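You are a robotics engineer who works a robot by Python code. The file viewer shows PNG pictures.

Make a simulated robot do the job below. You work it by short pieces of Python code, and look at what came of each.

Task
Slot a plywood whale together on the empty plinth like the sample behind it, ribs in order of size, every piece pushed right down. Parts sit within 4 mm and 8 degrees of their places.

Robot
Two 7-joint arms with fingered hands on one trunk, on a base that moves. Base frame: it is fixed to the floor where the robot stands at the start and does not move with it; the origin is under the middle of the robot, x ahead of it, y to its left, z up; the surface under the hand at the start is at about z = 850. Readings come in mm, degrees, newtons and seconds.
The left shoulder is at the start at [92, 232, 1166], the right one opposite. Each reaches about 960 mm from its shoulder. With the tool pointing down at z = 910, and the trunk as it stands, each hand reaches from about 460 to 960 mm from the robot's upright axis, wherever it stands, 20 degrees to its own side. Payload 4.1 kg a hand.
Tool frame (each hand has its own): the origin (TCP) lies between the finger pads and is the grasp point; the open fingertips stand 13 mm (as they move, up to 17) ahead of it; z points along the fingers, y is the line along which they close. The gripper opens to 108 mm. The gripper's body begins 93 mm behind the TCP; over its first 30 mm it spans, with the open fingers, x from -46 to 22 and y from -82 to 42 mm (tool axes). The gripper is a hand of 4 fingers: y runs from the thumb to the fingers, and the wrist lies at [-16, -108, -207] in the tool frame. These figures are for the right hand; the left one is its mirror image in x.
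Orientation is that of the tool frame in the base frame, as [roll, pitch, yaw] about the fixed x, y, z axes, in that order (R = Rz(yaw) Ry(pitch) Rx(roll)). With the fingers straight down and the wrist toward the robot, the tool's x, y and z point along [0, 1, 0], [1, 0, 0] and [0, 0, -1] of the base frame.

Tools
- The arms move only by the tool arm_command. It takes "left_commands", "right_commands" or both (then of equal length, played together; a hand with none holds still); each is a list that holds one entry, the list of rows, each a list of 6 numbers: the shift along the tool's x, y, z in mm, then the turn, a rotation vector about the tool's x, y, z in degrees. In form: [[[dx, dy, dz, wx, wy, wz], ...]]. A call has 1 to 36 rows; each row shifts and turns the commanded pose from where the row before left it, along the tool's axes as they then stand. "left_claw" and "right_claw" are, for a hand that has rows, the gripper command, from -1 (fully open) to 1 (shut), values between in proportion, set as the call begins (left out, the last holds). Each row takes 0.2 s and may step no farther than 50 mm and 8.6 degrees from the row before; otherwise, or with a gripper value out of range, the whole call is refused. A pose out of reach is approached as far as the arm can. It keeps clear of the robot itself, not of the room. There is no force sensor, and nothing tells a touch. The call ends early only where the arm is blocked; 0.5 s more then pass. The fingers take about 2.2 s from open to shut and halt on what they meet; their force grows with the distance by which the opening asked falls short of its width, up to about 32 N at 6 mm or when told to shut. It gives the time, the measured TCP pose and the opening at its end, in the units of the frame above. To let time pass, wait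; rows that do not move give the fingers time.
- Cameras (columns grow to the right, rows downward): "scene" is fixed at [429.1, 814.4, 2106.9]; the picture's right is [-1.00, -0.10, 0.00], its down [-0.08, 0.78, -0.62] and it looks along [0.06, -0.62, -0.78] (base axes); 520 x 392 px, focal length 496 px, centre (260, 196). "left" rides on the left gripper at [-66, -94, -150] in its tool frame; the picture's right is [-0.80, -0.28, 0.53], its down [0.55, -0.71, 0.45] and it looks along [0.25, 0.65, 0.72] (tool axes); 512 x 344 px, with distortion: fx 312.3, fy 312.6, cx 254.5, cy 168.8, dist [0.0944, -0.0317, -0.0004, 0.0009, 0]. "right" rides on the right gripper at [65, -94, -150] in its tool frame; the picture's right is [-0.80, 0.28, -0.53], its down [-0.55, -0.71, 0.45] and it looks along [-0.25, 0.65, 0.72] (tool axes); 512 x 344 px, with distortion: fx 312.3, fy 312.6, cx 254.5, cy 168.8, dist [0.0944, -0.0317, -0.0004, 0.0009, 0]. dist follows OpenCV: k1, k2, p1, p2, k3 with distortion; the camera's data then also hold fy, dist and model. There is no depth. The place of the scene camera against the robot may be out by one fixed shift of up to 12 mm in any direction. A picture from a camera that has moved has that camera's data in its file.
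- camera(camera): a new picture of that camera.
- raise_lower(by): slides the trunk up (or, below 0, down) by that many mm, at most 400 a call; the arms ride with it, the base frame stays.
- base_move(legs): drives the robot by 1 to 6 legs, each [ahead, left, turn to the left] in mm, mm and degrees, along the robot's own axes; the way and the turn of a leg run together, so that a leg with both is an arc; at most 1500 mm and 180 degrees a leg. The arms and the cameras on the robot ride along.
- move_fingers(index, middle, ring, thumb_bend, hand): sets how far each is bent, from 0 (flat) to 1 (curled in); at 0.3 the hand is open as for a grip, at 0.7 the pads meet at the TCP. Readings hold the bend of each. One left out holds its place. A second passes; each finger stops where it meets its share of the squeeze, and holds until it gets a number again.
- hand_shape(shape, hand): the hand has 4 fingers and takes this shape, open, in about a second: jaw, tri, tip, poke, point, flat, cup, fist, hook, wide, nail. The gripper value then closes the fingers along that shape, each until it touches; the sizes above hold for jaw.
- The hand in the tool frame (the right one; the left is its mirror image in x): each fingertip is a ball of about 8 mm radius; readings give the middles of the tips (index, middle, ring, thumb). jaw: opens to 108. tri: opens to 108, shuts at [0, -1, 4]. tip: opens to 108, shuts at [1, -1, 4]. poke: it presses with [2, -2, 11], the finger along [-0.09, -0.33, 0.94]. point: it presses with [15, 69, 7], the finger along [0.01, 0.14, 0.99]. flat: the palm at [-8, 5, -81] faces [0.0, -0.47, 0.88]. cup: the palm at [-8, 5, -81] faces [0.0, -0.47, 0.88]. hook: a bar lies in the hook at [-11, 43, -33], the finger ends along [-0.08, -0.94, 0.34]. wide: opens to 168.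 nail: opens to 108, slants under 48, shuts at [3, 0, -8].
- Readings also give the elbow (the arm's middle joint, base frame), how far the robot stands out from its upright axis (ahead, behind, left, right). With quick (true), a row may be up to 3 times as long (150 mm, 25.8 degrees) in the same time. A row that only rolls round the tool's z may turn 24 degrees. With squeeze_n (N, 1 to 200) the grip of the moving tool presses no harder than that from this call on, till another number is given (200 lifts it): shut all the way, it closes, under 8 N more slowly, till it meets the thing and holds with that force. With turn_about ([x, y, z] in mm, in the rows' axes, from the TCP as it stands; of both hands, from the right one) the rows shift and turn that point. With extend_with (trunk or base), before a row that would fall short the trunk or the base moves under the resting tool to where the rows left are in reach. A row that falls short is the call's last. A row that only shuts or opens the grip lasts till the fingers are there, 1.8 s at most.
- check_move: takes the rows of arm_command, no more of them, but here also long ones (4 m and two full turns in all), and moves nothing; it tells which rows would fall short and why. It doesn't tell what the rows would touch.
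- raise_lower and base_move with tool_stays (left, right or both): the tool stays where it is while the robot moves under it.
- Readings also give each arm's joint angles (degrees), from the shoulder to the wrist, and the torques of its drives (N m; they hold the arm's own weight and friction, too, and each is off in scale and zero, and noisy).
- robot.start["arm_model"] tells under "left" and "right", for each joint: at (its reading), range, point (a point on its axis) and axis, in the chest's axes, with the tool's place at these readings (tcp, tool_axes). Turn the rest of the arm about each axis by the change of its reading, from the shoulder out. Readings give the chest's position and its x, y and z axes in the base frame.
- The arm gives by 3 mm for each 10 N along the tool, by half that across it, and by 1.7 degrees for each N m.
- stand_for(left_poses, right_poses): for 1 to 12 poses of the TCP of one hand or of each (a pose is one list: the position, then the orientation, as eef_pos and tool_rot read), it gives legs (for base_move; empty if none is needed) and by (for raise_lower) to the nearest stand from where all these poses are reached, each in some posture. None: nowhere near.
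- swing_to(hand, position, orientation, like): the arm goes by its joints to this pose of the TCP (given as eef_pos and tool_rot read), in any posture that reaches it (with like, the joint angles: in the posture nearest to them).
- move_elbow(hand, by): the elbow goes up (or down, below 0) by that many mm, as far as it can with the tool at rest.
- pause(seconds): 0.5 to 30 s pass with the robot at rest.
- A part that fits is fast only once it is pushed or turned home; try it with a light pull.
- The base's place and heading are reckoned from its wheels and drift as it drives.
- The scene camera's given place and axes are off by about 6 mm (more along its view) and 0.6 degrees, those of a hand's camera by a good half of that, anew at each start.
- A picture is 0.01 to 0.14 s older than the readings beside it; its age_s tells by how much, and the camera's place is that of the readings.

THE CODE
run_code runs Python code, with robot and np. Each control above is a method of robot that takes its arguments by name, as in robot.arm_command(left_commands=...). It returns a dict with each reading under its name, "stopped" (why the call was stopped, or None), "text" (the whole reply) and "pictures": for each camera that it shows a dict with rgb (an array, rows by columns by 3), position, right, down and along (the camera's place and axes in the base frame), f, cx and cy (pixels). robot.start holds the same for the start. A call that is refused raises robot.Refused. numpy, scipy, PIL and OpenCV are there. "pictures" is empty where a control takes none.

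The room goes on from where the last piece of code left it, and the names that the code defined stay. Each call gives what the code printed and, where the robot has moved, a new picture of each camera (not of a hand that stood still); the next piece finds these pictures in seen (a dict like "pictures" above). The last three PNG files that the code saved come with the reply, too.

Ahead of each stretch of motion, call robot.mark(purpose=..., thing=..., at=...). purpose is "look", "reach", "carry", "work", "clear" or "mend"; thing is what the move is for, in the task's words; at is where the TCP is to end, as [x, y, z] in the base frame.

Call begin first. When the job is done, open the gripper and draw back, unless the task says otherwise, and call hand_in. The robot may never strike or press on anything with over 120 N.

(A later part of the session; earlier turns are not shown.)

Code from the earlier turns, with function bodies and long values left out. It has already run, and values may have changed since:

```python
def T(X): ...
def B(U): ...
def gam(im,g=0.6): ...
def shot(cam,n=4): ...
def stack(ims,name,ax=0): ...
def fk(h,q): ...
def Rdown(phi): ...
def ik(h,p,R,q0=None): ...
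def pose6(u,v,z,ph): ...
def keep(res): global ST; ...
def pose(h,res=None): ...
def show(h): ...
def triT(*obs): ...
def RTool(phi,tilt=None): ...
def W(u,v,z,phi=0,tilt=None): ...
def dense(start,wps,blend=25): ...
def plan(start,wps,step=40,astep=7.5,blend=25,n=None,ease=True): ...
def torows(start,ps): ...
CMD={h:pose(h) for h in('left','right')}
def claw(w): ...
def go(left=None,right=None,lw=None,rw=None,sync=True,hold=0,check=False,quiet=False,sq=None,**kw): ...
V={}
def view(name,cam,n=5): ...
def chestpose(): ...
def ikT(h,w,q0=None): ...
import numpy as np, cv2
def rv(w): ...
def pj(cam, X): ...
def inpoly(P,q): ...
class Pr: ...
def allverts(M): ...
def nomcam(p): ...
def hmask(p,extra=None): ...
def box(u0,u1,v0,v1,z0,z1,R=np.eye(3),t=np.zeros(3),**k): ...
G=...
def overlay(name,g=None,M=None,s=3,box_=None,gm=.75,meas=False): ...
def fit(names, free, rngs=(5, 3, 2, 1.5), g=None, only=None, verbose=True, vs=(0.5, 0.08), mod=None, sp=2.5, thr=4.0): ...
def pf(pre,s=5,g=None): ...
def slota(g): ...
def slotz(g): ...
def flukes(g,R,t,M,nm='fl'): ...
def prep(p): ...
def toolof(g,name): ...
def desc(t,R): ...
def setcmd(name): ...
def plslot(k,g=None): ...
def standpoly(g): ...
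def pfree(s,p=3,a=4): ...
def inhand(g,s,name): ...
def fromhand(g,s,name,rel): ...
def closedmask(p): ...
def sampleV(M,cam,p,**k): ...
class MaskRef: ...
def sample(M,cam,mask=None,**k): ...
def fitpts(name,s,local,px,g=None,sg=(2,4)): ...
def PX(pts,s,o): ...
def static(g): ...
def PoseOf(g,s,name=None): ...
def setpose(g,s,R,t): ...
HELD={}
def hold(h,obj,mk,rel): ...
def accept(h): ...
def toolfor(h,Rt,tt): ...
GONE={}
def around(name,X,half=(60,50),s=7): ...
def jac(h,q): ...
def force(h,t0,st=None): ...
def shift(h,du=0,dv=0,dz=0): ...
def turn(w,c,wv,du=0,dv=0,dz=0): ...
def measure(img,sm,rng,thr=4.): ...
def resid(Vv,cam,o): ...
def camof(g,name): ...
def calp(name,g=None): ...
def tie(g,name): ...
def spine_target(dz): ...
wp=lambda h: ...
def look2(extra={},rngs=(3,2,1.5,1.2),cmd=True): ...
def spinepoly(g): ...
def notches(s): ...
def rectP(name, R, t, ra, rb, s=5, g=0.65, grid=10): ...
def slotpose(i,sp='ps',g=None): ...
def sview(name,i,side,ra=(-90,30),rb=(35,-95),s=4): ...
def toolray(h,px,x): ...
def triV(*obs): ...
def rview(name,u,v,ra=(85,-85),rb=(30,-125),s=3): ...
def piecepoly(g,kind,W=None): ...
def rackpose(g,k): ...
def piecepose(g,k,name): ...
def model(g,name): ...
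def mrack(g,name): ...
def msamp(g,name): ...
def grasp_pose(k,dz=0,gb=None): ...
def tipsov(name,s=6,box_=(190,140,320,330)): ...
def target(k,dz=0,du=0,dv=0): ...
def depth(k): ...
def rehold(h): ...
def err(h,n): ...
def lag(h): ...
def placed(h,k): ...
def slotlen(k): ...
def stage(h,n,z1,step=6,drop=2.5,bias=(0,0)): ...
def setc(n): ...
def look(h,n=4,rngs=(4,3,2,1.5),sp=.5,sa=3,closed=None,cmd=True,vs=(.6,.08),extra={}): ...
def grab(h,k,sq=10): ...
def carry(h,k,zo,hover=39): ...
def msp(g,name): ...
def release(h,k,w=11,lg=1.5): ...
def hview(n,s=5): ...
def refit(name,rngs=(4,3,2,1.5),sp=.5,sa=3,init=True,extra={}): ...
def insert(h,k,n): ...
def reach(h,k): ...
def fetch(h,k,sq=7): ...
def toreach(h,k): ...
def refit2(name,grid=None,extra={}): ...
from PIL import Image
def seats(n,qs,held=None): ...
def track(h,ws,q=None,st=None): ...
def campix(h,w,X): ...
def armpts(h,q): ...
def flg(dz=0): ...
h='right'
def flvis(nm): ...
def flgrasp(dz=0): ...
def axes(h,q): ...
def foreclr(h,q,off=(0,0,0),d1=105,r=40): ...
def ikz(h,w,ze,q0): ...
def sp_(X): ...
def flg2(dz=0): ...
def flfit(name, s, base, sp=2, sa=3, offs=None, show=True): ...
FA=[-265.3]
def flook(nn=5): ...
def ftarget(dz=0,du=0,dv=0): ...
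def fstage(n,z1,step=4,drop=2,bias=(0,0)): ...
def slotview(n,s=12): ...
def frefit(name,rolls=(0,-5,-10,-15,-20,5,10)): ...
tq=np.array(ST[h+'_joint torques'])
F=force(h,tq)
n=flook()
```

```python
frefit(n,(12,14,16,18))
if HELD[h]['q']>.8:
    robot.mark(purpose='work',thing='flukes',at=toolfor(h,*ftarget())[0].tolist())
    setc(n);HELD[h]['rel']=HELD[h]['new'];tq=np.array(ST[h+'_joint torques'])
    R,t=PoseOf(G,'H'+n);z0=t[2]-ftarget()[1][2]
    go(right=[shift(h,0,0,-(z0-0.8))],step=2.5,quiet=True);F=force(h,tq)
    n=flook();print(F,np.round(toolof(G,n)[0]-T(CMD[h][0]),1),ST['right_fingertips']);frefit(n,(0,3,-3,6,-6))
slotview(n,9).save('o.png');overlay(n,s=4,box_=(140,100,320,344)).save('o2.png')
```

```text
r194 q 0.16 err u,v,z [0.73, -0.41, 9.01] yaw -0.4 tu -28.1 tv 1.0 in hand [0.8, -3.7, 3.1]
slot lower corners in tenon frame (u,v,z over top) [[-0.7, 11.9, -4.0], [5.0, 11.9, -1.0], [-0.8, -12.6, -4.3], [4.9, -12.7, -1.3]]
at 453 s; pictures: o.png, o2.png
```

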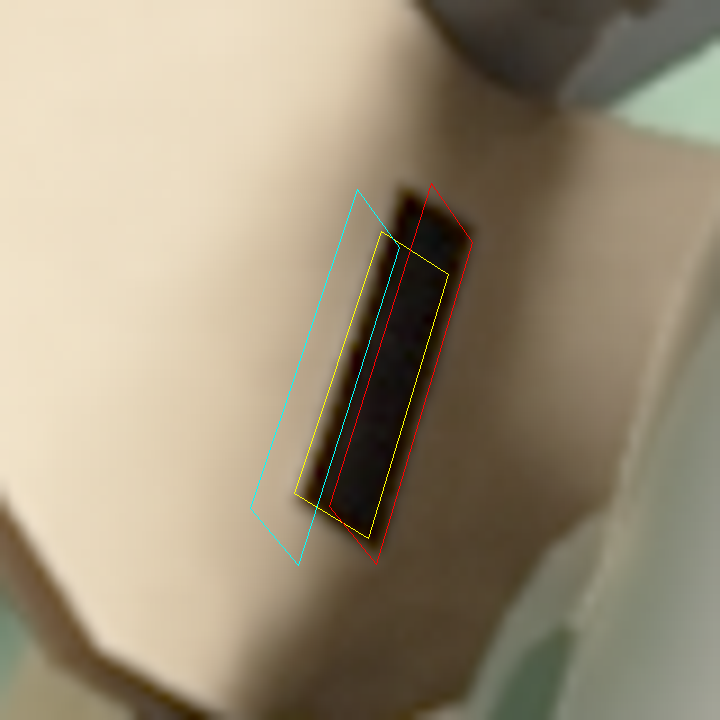

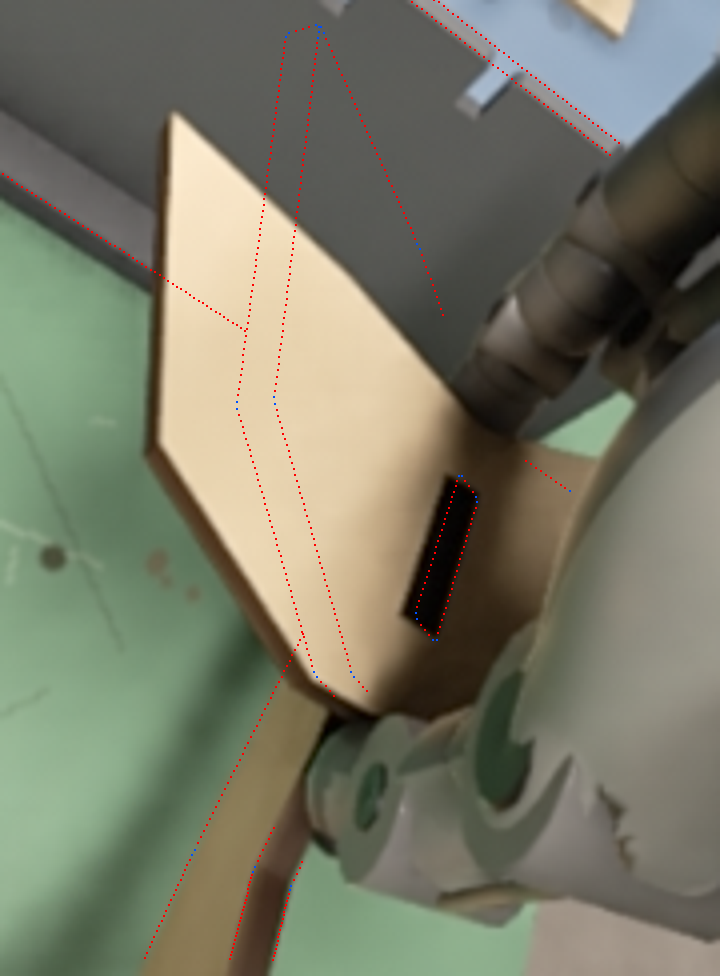

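```python
frefit(n,(-10,-12,-14,-16))
if HELD[h]['q']>.8:
    robot.mark(purpose='work',thing='flukes',at=toolfor(h,*ftarget())[0].tolist())
    setc(n);HELD[h]['rel']=HELD[h]['new'];tq=np.array(ST[h+'_joint torques'])
    R,t=PoseOf(G,'H'+n);z0=t[2]-ftarget()[1][2]
    go(right=[shift(h,0,0,-(z0-0.8))],step=2.5,quiet=True);F=force(h,tq)
    n=flook();print(F,np.round(toolof(G,n)[0]-T(CMD[h][0]),1),ST['right_fingertips']);frefit(n,(0,3,-3,6,-6))
slotview(n,9).save('o.png');overlay(n,s=4,box_=(140,100,320,344)).save('o2.png')
```

```text
r194 q 0.97 err u,v,z [0.55, -0.33, 8.64] yaw -0.0 tu 0.5 tv 0.1 in hand [0.6, -3.8, 3.4]
slot lower corners in tenon frame (u,v,z over top) [[-2.7, 12.0, -3.3], [3.8, 12.0, -3.4], [-2.7, -12.6, -3.3], [3.8, -12.6, -3.4]]
r195 q 0.95 err u,v,z [0.3, 0.31, 4.76] yaw -0.0 tu 0.2 tv 0.6 in hand [0.6, -3.7, 3.3] [np.float64(-1.72), np.float64(0.79), np.float64(-1.15), np.float64(0.02), np.float64(0.0), np.float64(-0.03)]
[-0.3 -1.2 -9.2] [-0.3  0.8  3.8] [[0.3, 26.0, 4.0], [-8.9, -2.2, -63.1], [-28.2, -5.3, -70.7], [-2.8, -35.3, 2.8]]
r195 q 0.96 err u,v,z [0.3, 0.3, 4.75] yaw -0.0 tu 0.3 tv 0.6 in hand [0.6, -3.7, 3.3]
slot lower corners in tenon frame (u,v,z over top) [[-2.9, 12.6, -7.1], [3.6, 12.6, -7.1], [-3.0, -12.0, -7.3], [3.5, -12.0, -7.4]]
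at 454 s; pictures: scene, right, o.png, o2.png
```

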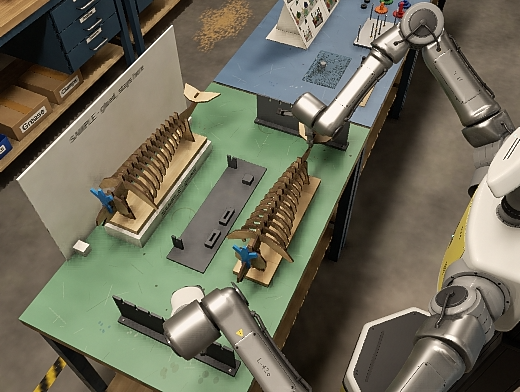

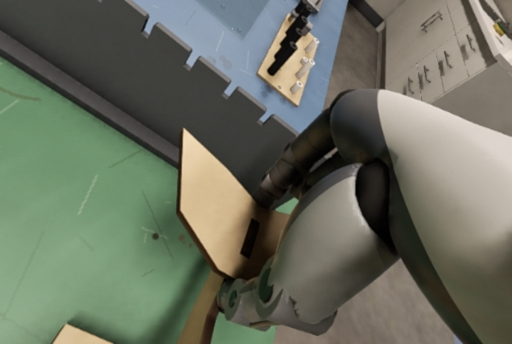

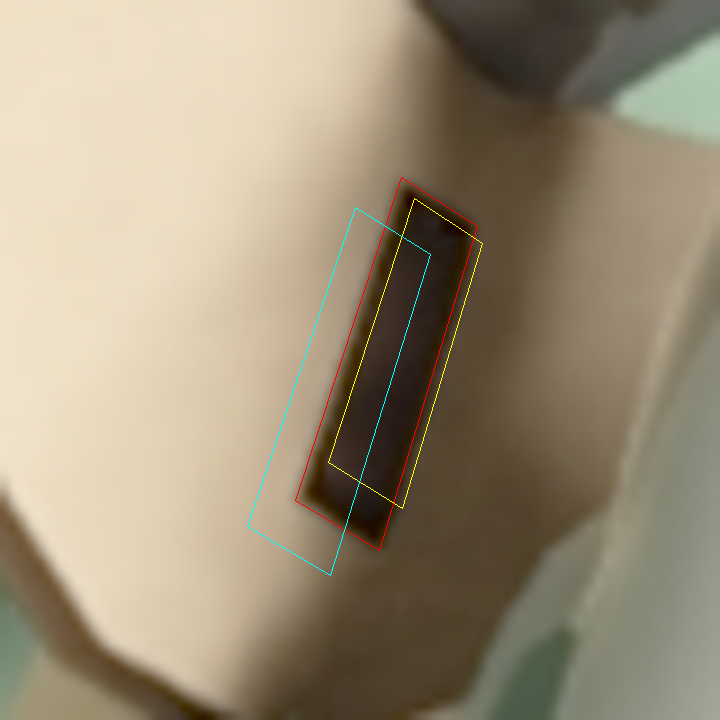

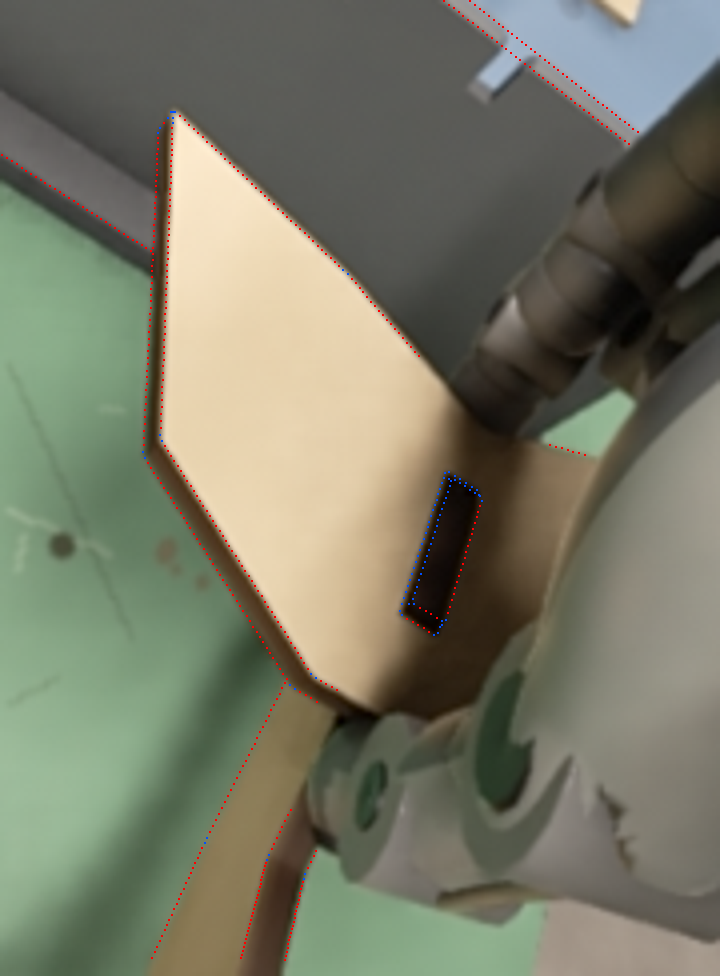

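```python
nl=look('left',n=3,cmd=False);g_=seats(nl,['R0','R5','L7'])
robot.mark(purpose='work',thing='flukes',at=(CMD[h][0]+[0,0,20]).tolist())
tq=np.array(ST[h+'_joint torques'])
go(right=[shift(h,0,.5,4)],rw=66,hold=2,quiet=True);print(force(h,tq),ST['right_fingertips'],ST['right_grip_width'])
setpose(G,'qfl',*ftarget());GONE['fl']='qfl';HELD.pop(h,None)
def fseat(nn=5):
    n=look(h,n=nn,cmd=False);g=dict(G);setpose(g,'qfl',*ftarget())
    fit([n],{},rngs=(3,2,1.5),vs=(.8,.1),verbose=False,only=[k for k in model(G,n) if not k.startswith('fl')])
    q,d=flfit(n,'qfl',{k:g[k] for k in pfree('qfl')},sp=3,sa=3,offs=[(0,0,z,0,a,0) for z in(0,2,4.5) for a in(0,4,-4)],show=False);g=dict(G);g.update(d)
    print(n,'q %.2f'%q,'seat',np.round(PoseOf(g,'qfl')[1]-ftarget()[1],2),'yaw %.1f tu %.1f tv %.1f'%(g['qfl_a']-G['ps_a']+90,g['qfl_tu'],g['qfl_tv']));return n,g
n,g_=fseat();overlay(n,g=g_,s=4,box_=(140,100,320,344)).save('o2.png')
```

```text
seat R0 [-0.3, -1.5, -0.3] yaw,tu,tv [0.3, 0.0, -0.7]
  seat R5 [-0.2, -1.0, -0.5] yaw,tu,tv [0.4, 0.3, -0.5]
  seat L7 [-0.8, -0.3, -0.5] yaw,tu,tv [-0.1, 0.2, -0.2]
  spine dv -2.6
[-0.1  0.6  8.5] [[-0.1, 36.7, 4.5], [-9.1, -2.5, -59.9], [-27.9, -6.9, -68.2], [-4.8, -42.7, 3.4]] 62.0
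r197 q 0.89 seat [-0.   0.9 -0.8] yaw 0.2 tu -0.2 tv 0.2
at 456 s; pictures: scene, right, o2.png
```

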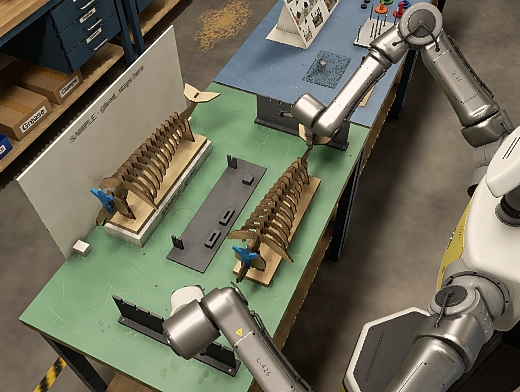

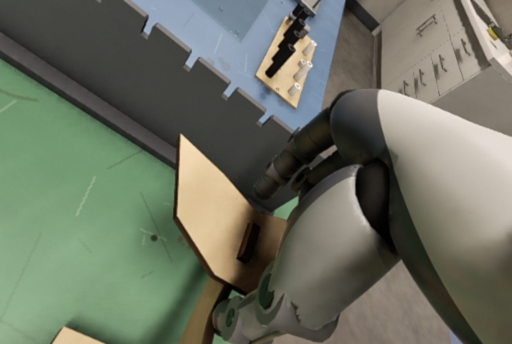

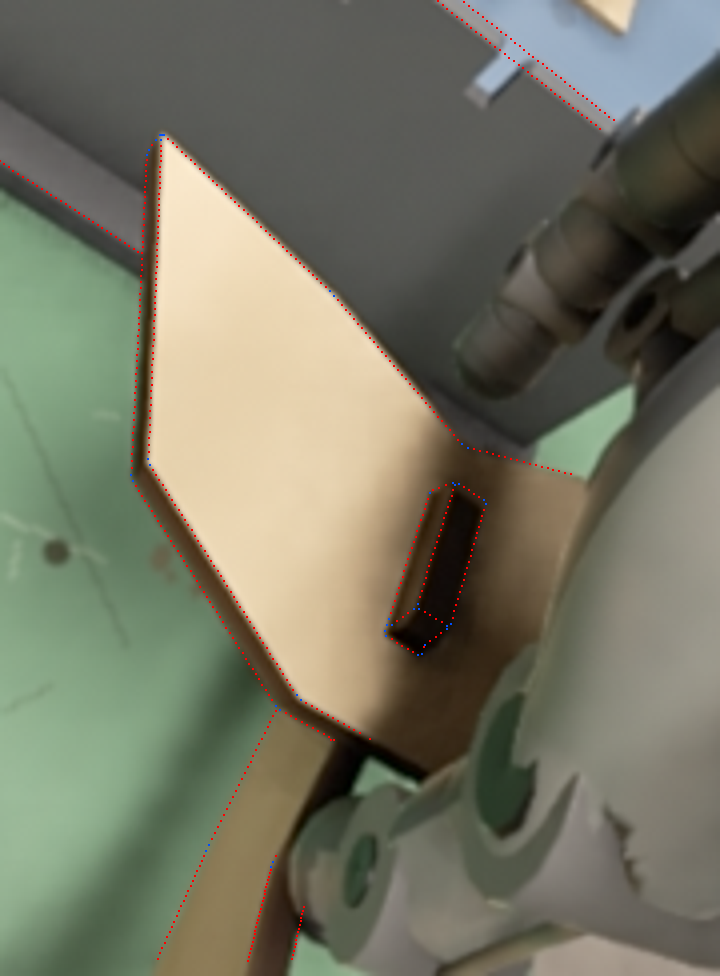

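```python
p0=T(CMD[h][0]);wr=[shift(h,0,0,55),W(463,-235,1100,-45),W(455,-335,1125,42)]
print(robot.check_move(right_commands=[torows(pose(h),plan(CMD[h],wr,blend=35))])['text'][:80])
print([campix('right',wr[-1],X) for X in([465,-171,985],[463,-47,1000],[463,25,1000])])
robot.mark(purpose='clear',thing='flukes',at=wr[-1][0].tolist())
go(right=wr,rw=108,blend=35,quiet=True)
n,g_=fseat(6);g_=seats(n,['L2','R1']);overlay(n,s=4,box_=(40,0,340,170)).save('o.png')
nl=look('left',n=5,cmd=False);g_=seats(nl,['R0','R5','L7']);overlay(nl,s=4,box_=(270,0,512,140)).save('o2.png')
```

```text
every row is in reach
right fingertips at the last pose, as now bent (base frame
[array([128., 125., 362.]), array([ 96.,  25., 427.]), array([ 79., -22., 480.])]
r198 q 0.97 seat [ 0.4 -0.1 -0.2] yaw 0.3 tu -0.0 tv -0.1
  seat L2 [0.1, 0.3, -1.5] yaw,tu,tv [-0.2, -0.2, 0.3]
  seat R1 [0.2, 0.2, -0.9] yaw,tu,tv [-0.2, -0.2, 0.3]
  spine dv 0.0
  seat R0 [-0.0, -0.9, -0.7] yaw,tu,tv [0.1, -0.1, -0.8]
  seat R5 [0.3, -0.7, -0.6] yaw,tu,tv [0.1, 0.5, -0.2]
  seat L7 [-0.7, 0.1, -0.7] yaw,tu,tv [-0.1, -0.0, 0.2]
  spine dv -1.6
at 460 s; pictures: scene, right, o.png, o2.png
```

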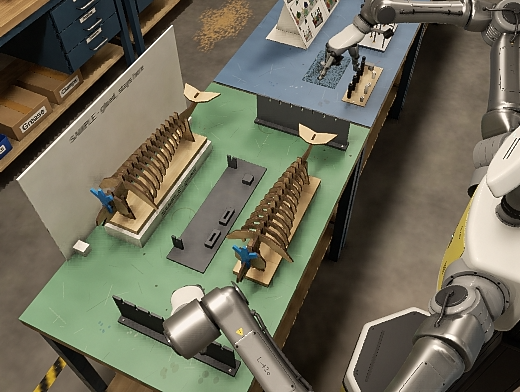

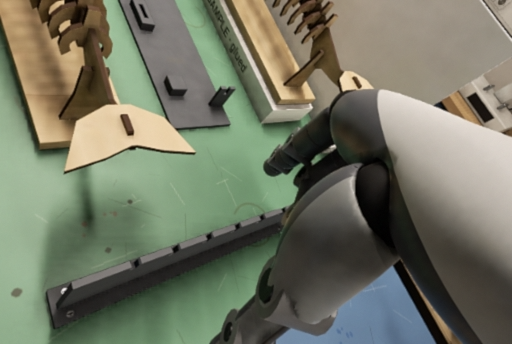

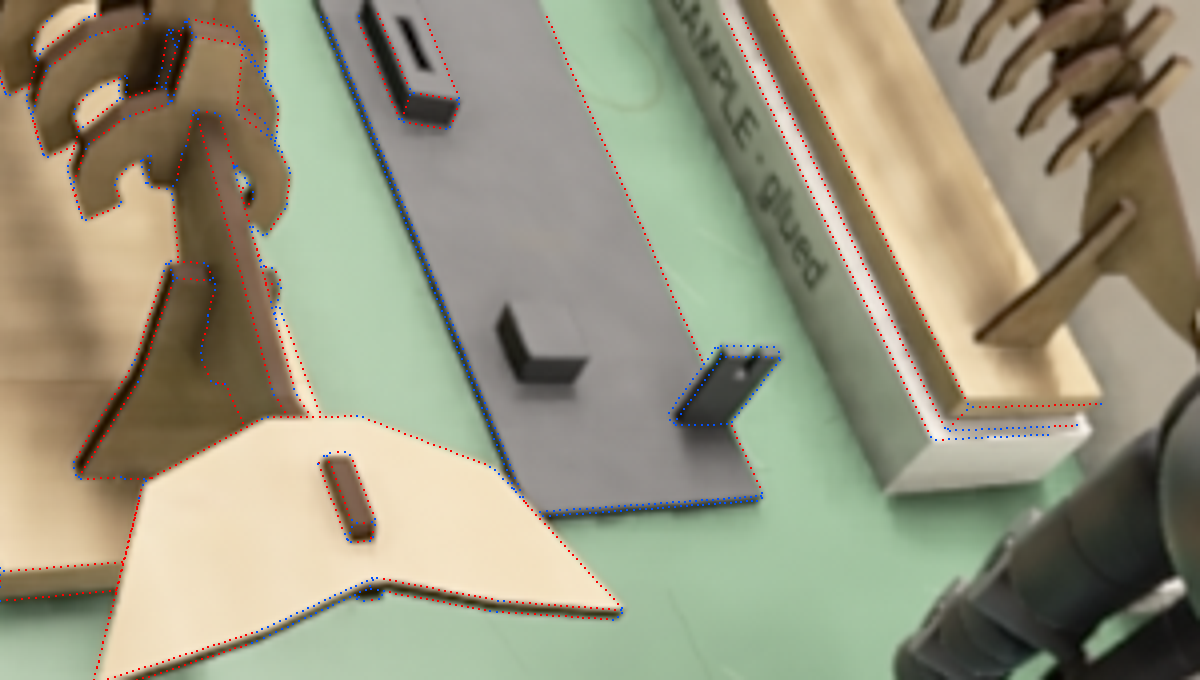

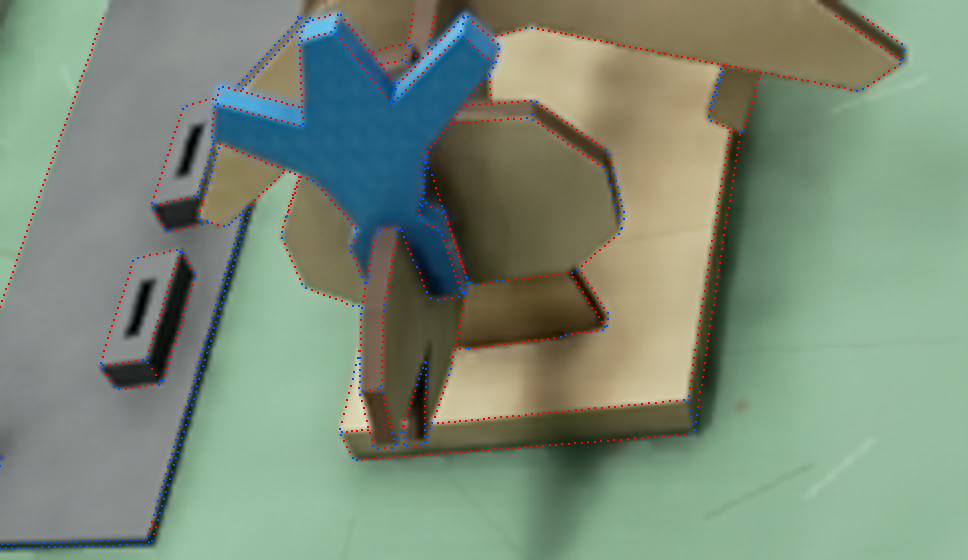

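```python
ps=shot('scene',8);im=np.asarray(ps['rgb'],np.float32)
Image.fromarray(gam(im,.8)).crop((70,70,360,300)).resize((1305,1035),Image.BICUBIC).save('o.png')
s0=np.asarray(robot.start['pictures']['scene']['rgb'])
Image.fromarray(np.hstack([s0.astype(np.uint8),np.clip(im,0,255).astype(np.uint8)])).resize((1560,588),Image.BICUBIC).save('o2.png')
print(ST['left_grip_width'],ST['right_grip_width'],np.round(T(pose('left')[0])),np.round(T(pose('right')[0])))
```

```text
105.2 104.0 [ 445.  561. 1106.] [ 456. -333. 1126.]
at 460 s; pictures: o.png, o2.png
```

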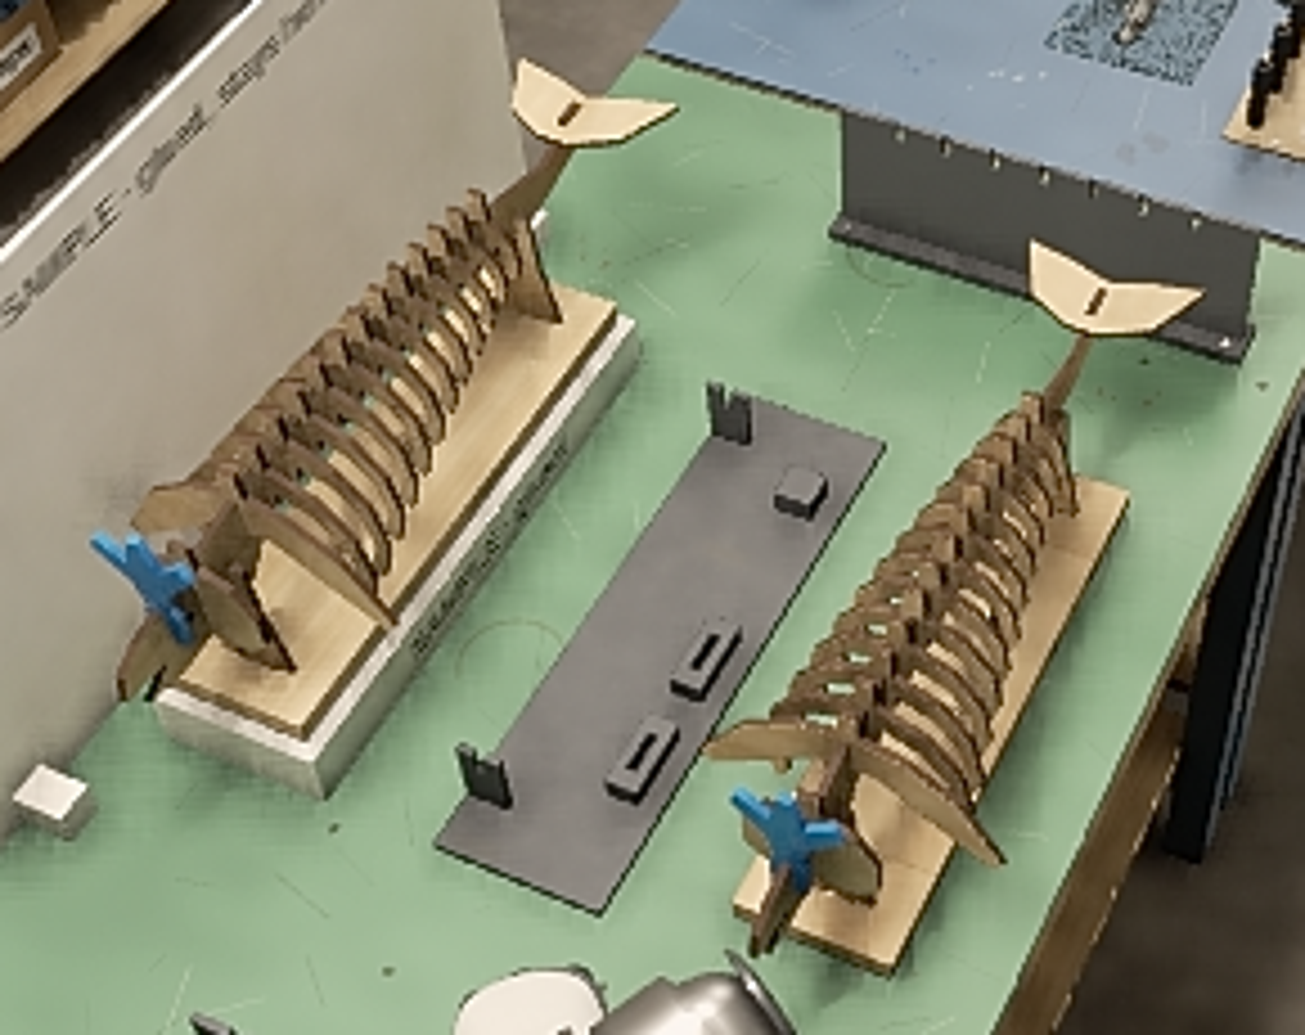

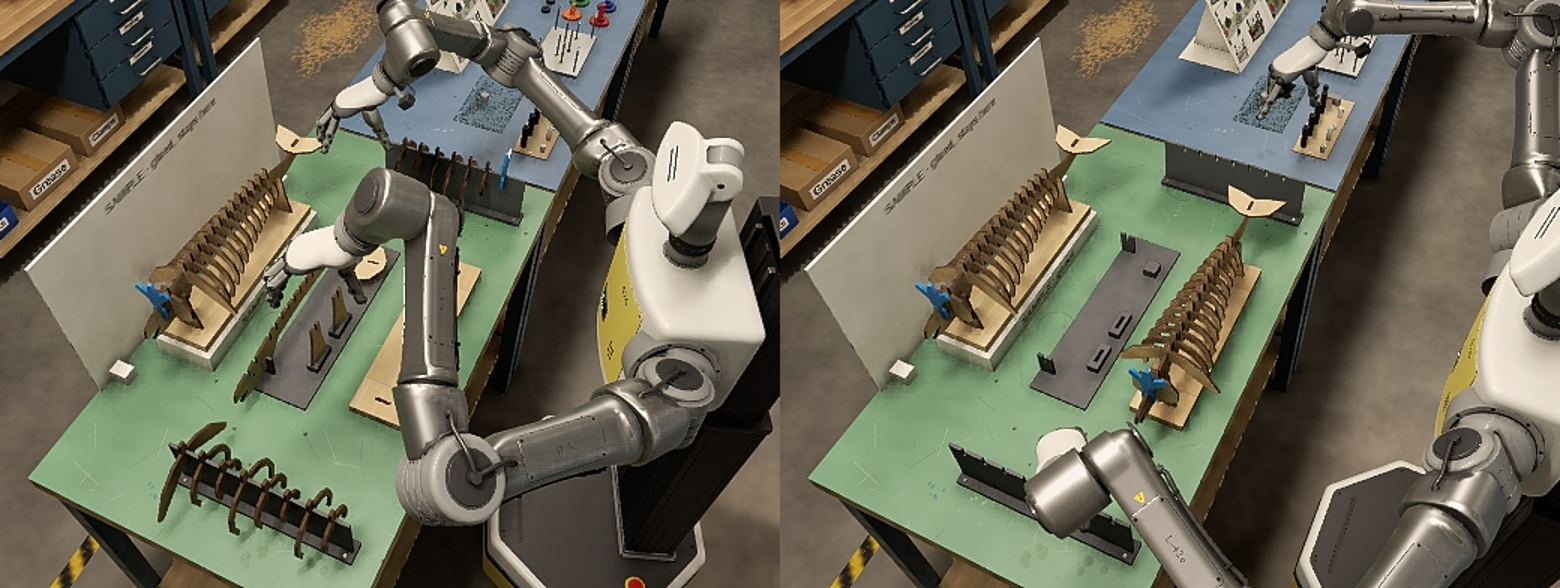

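Request:
hand_in()

```text
Handed in.
```

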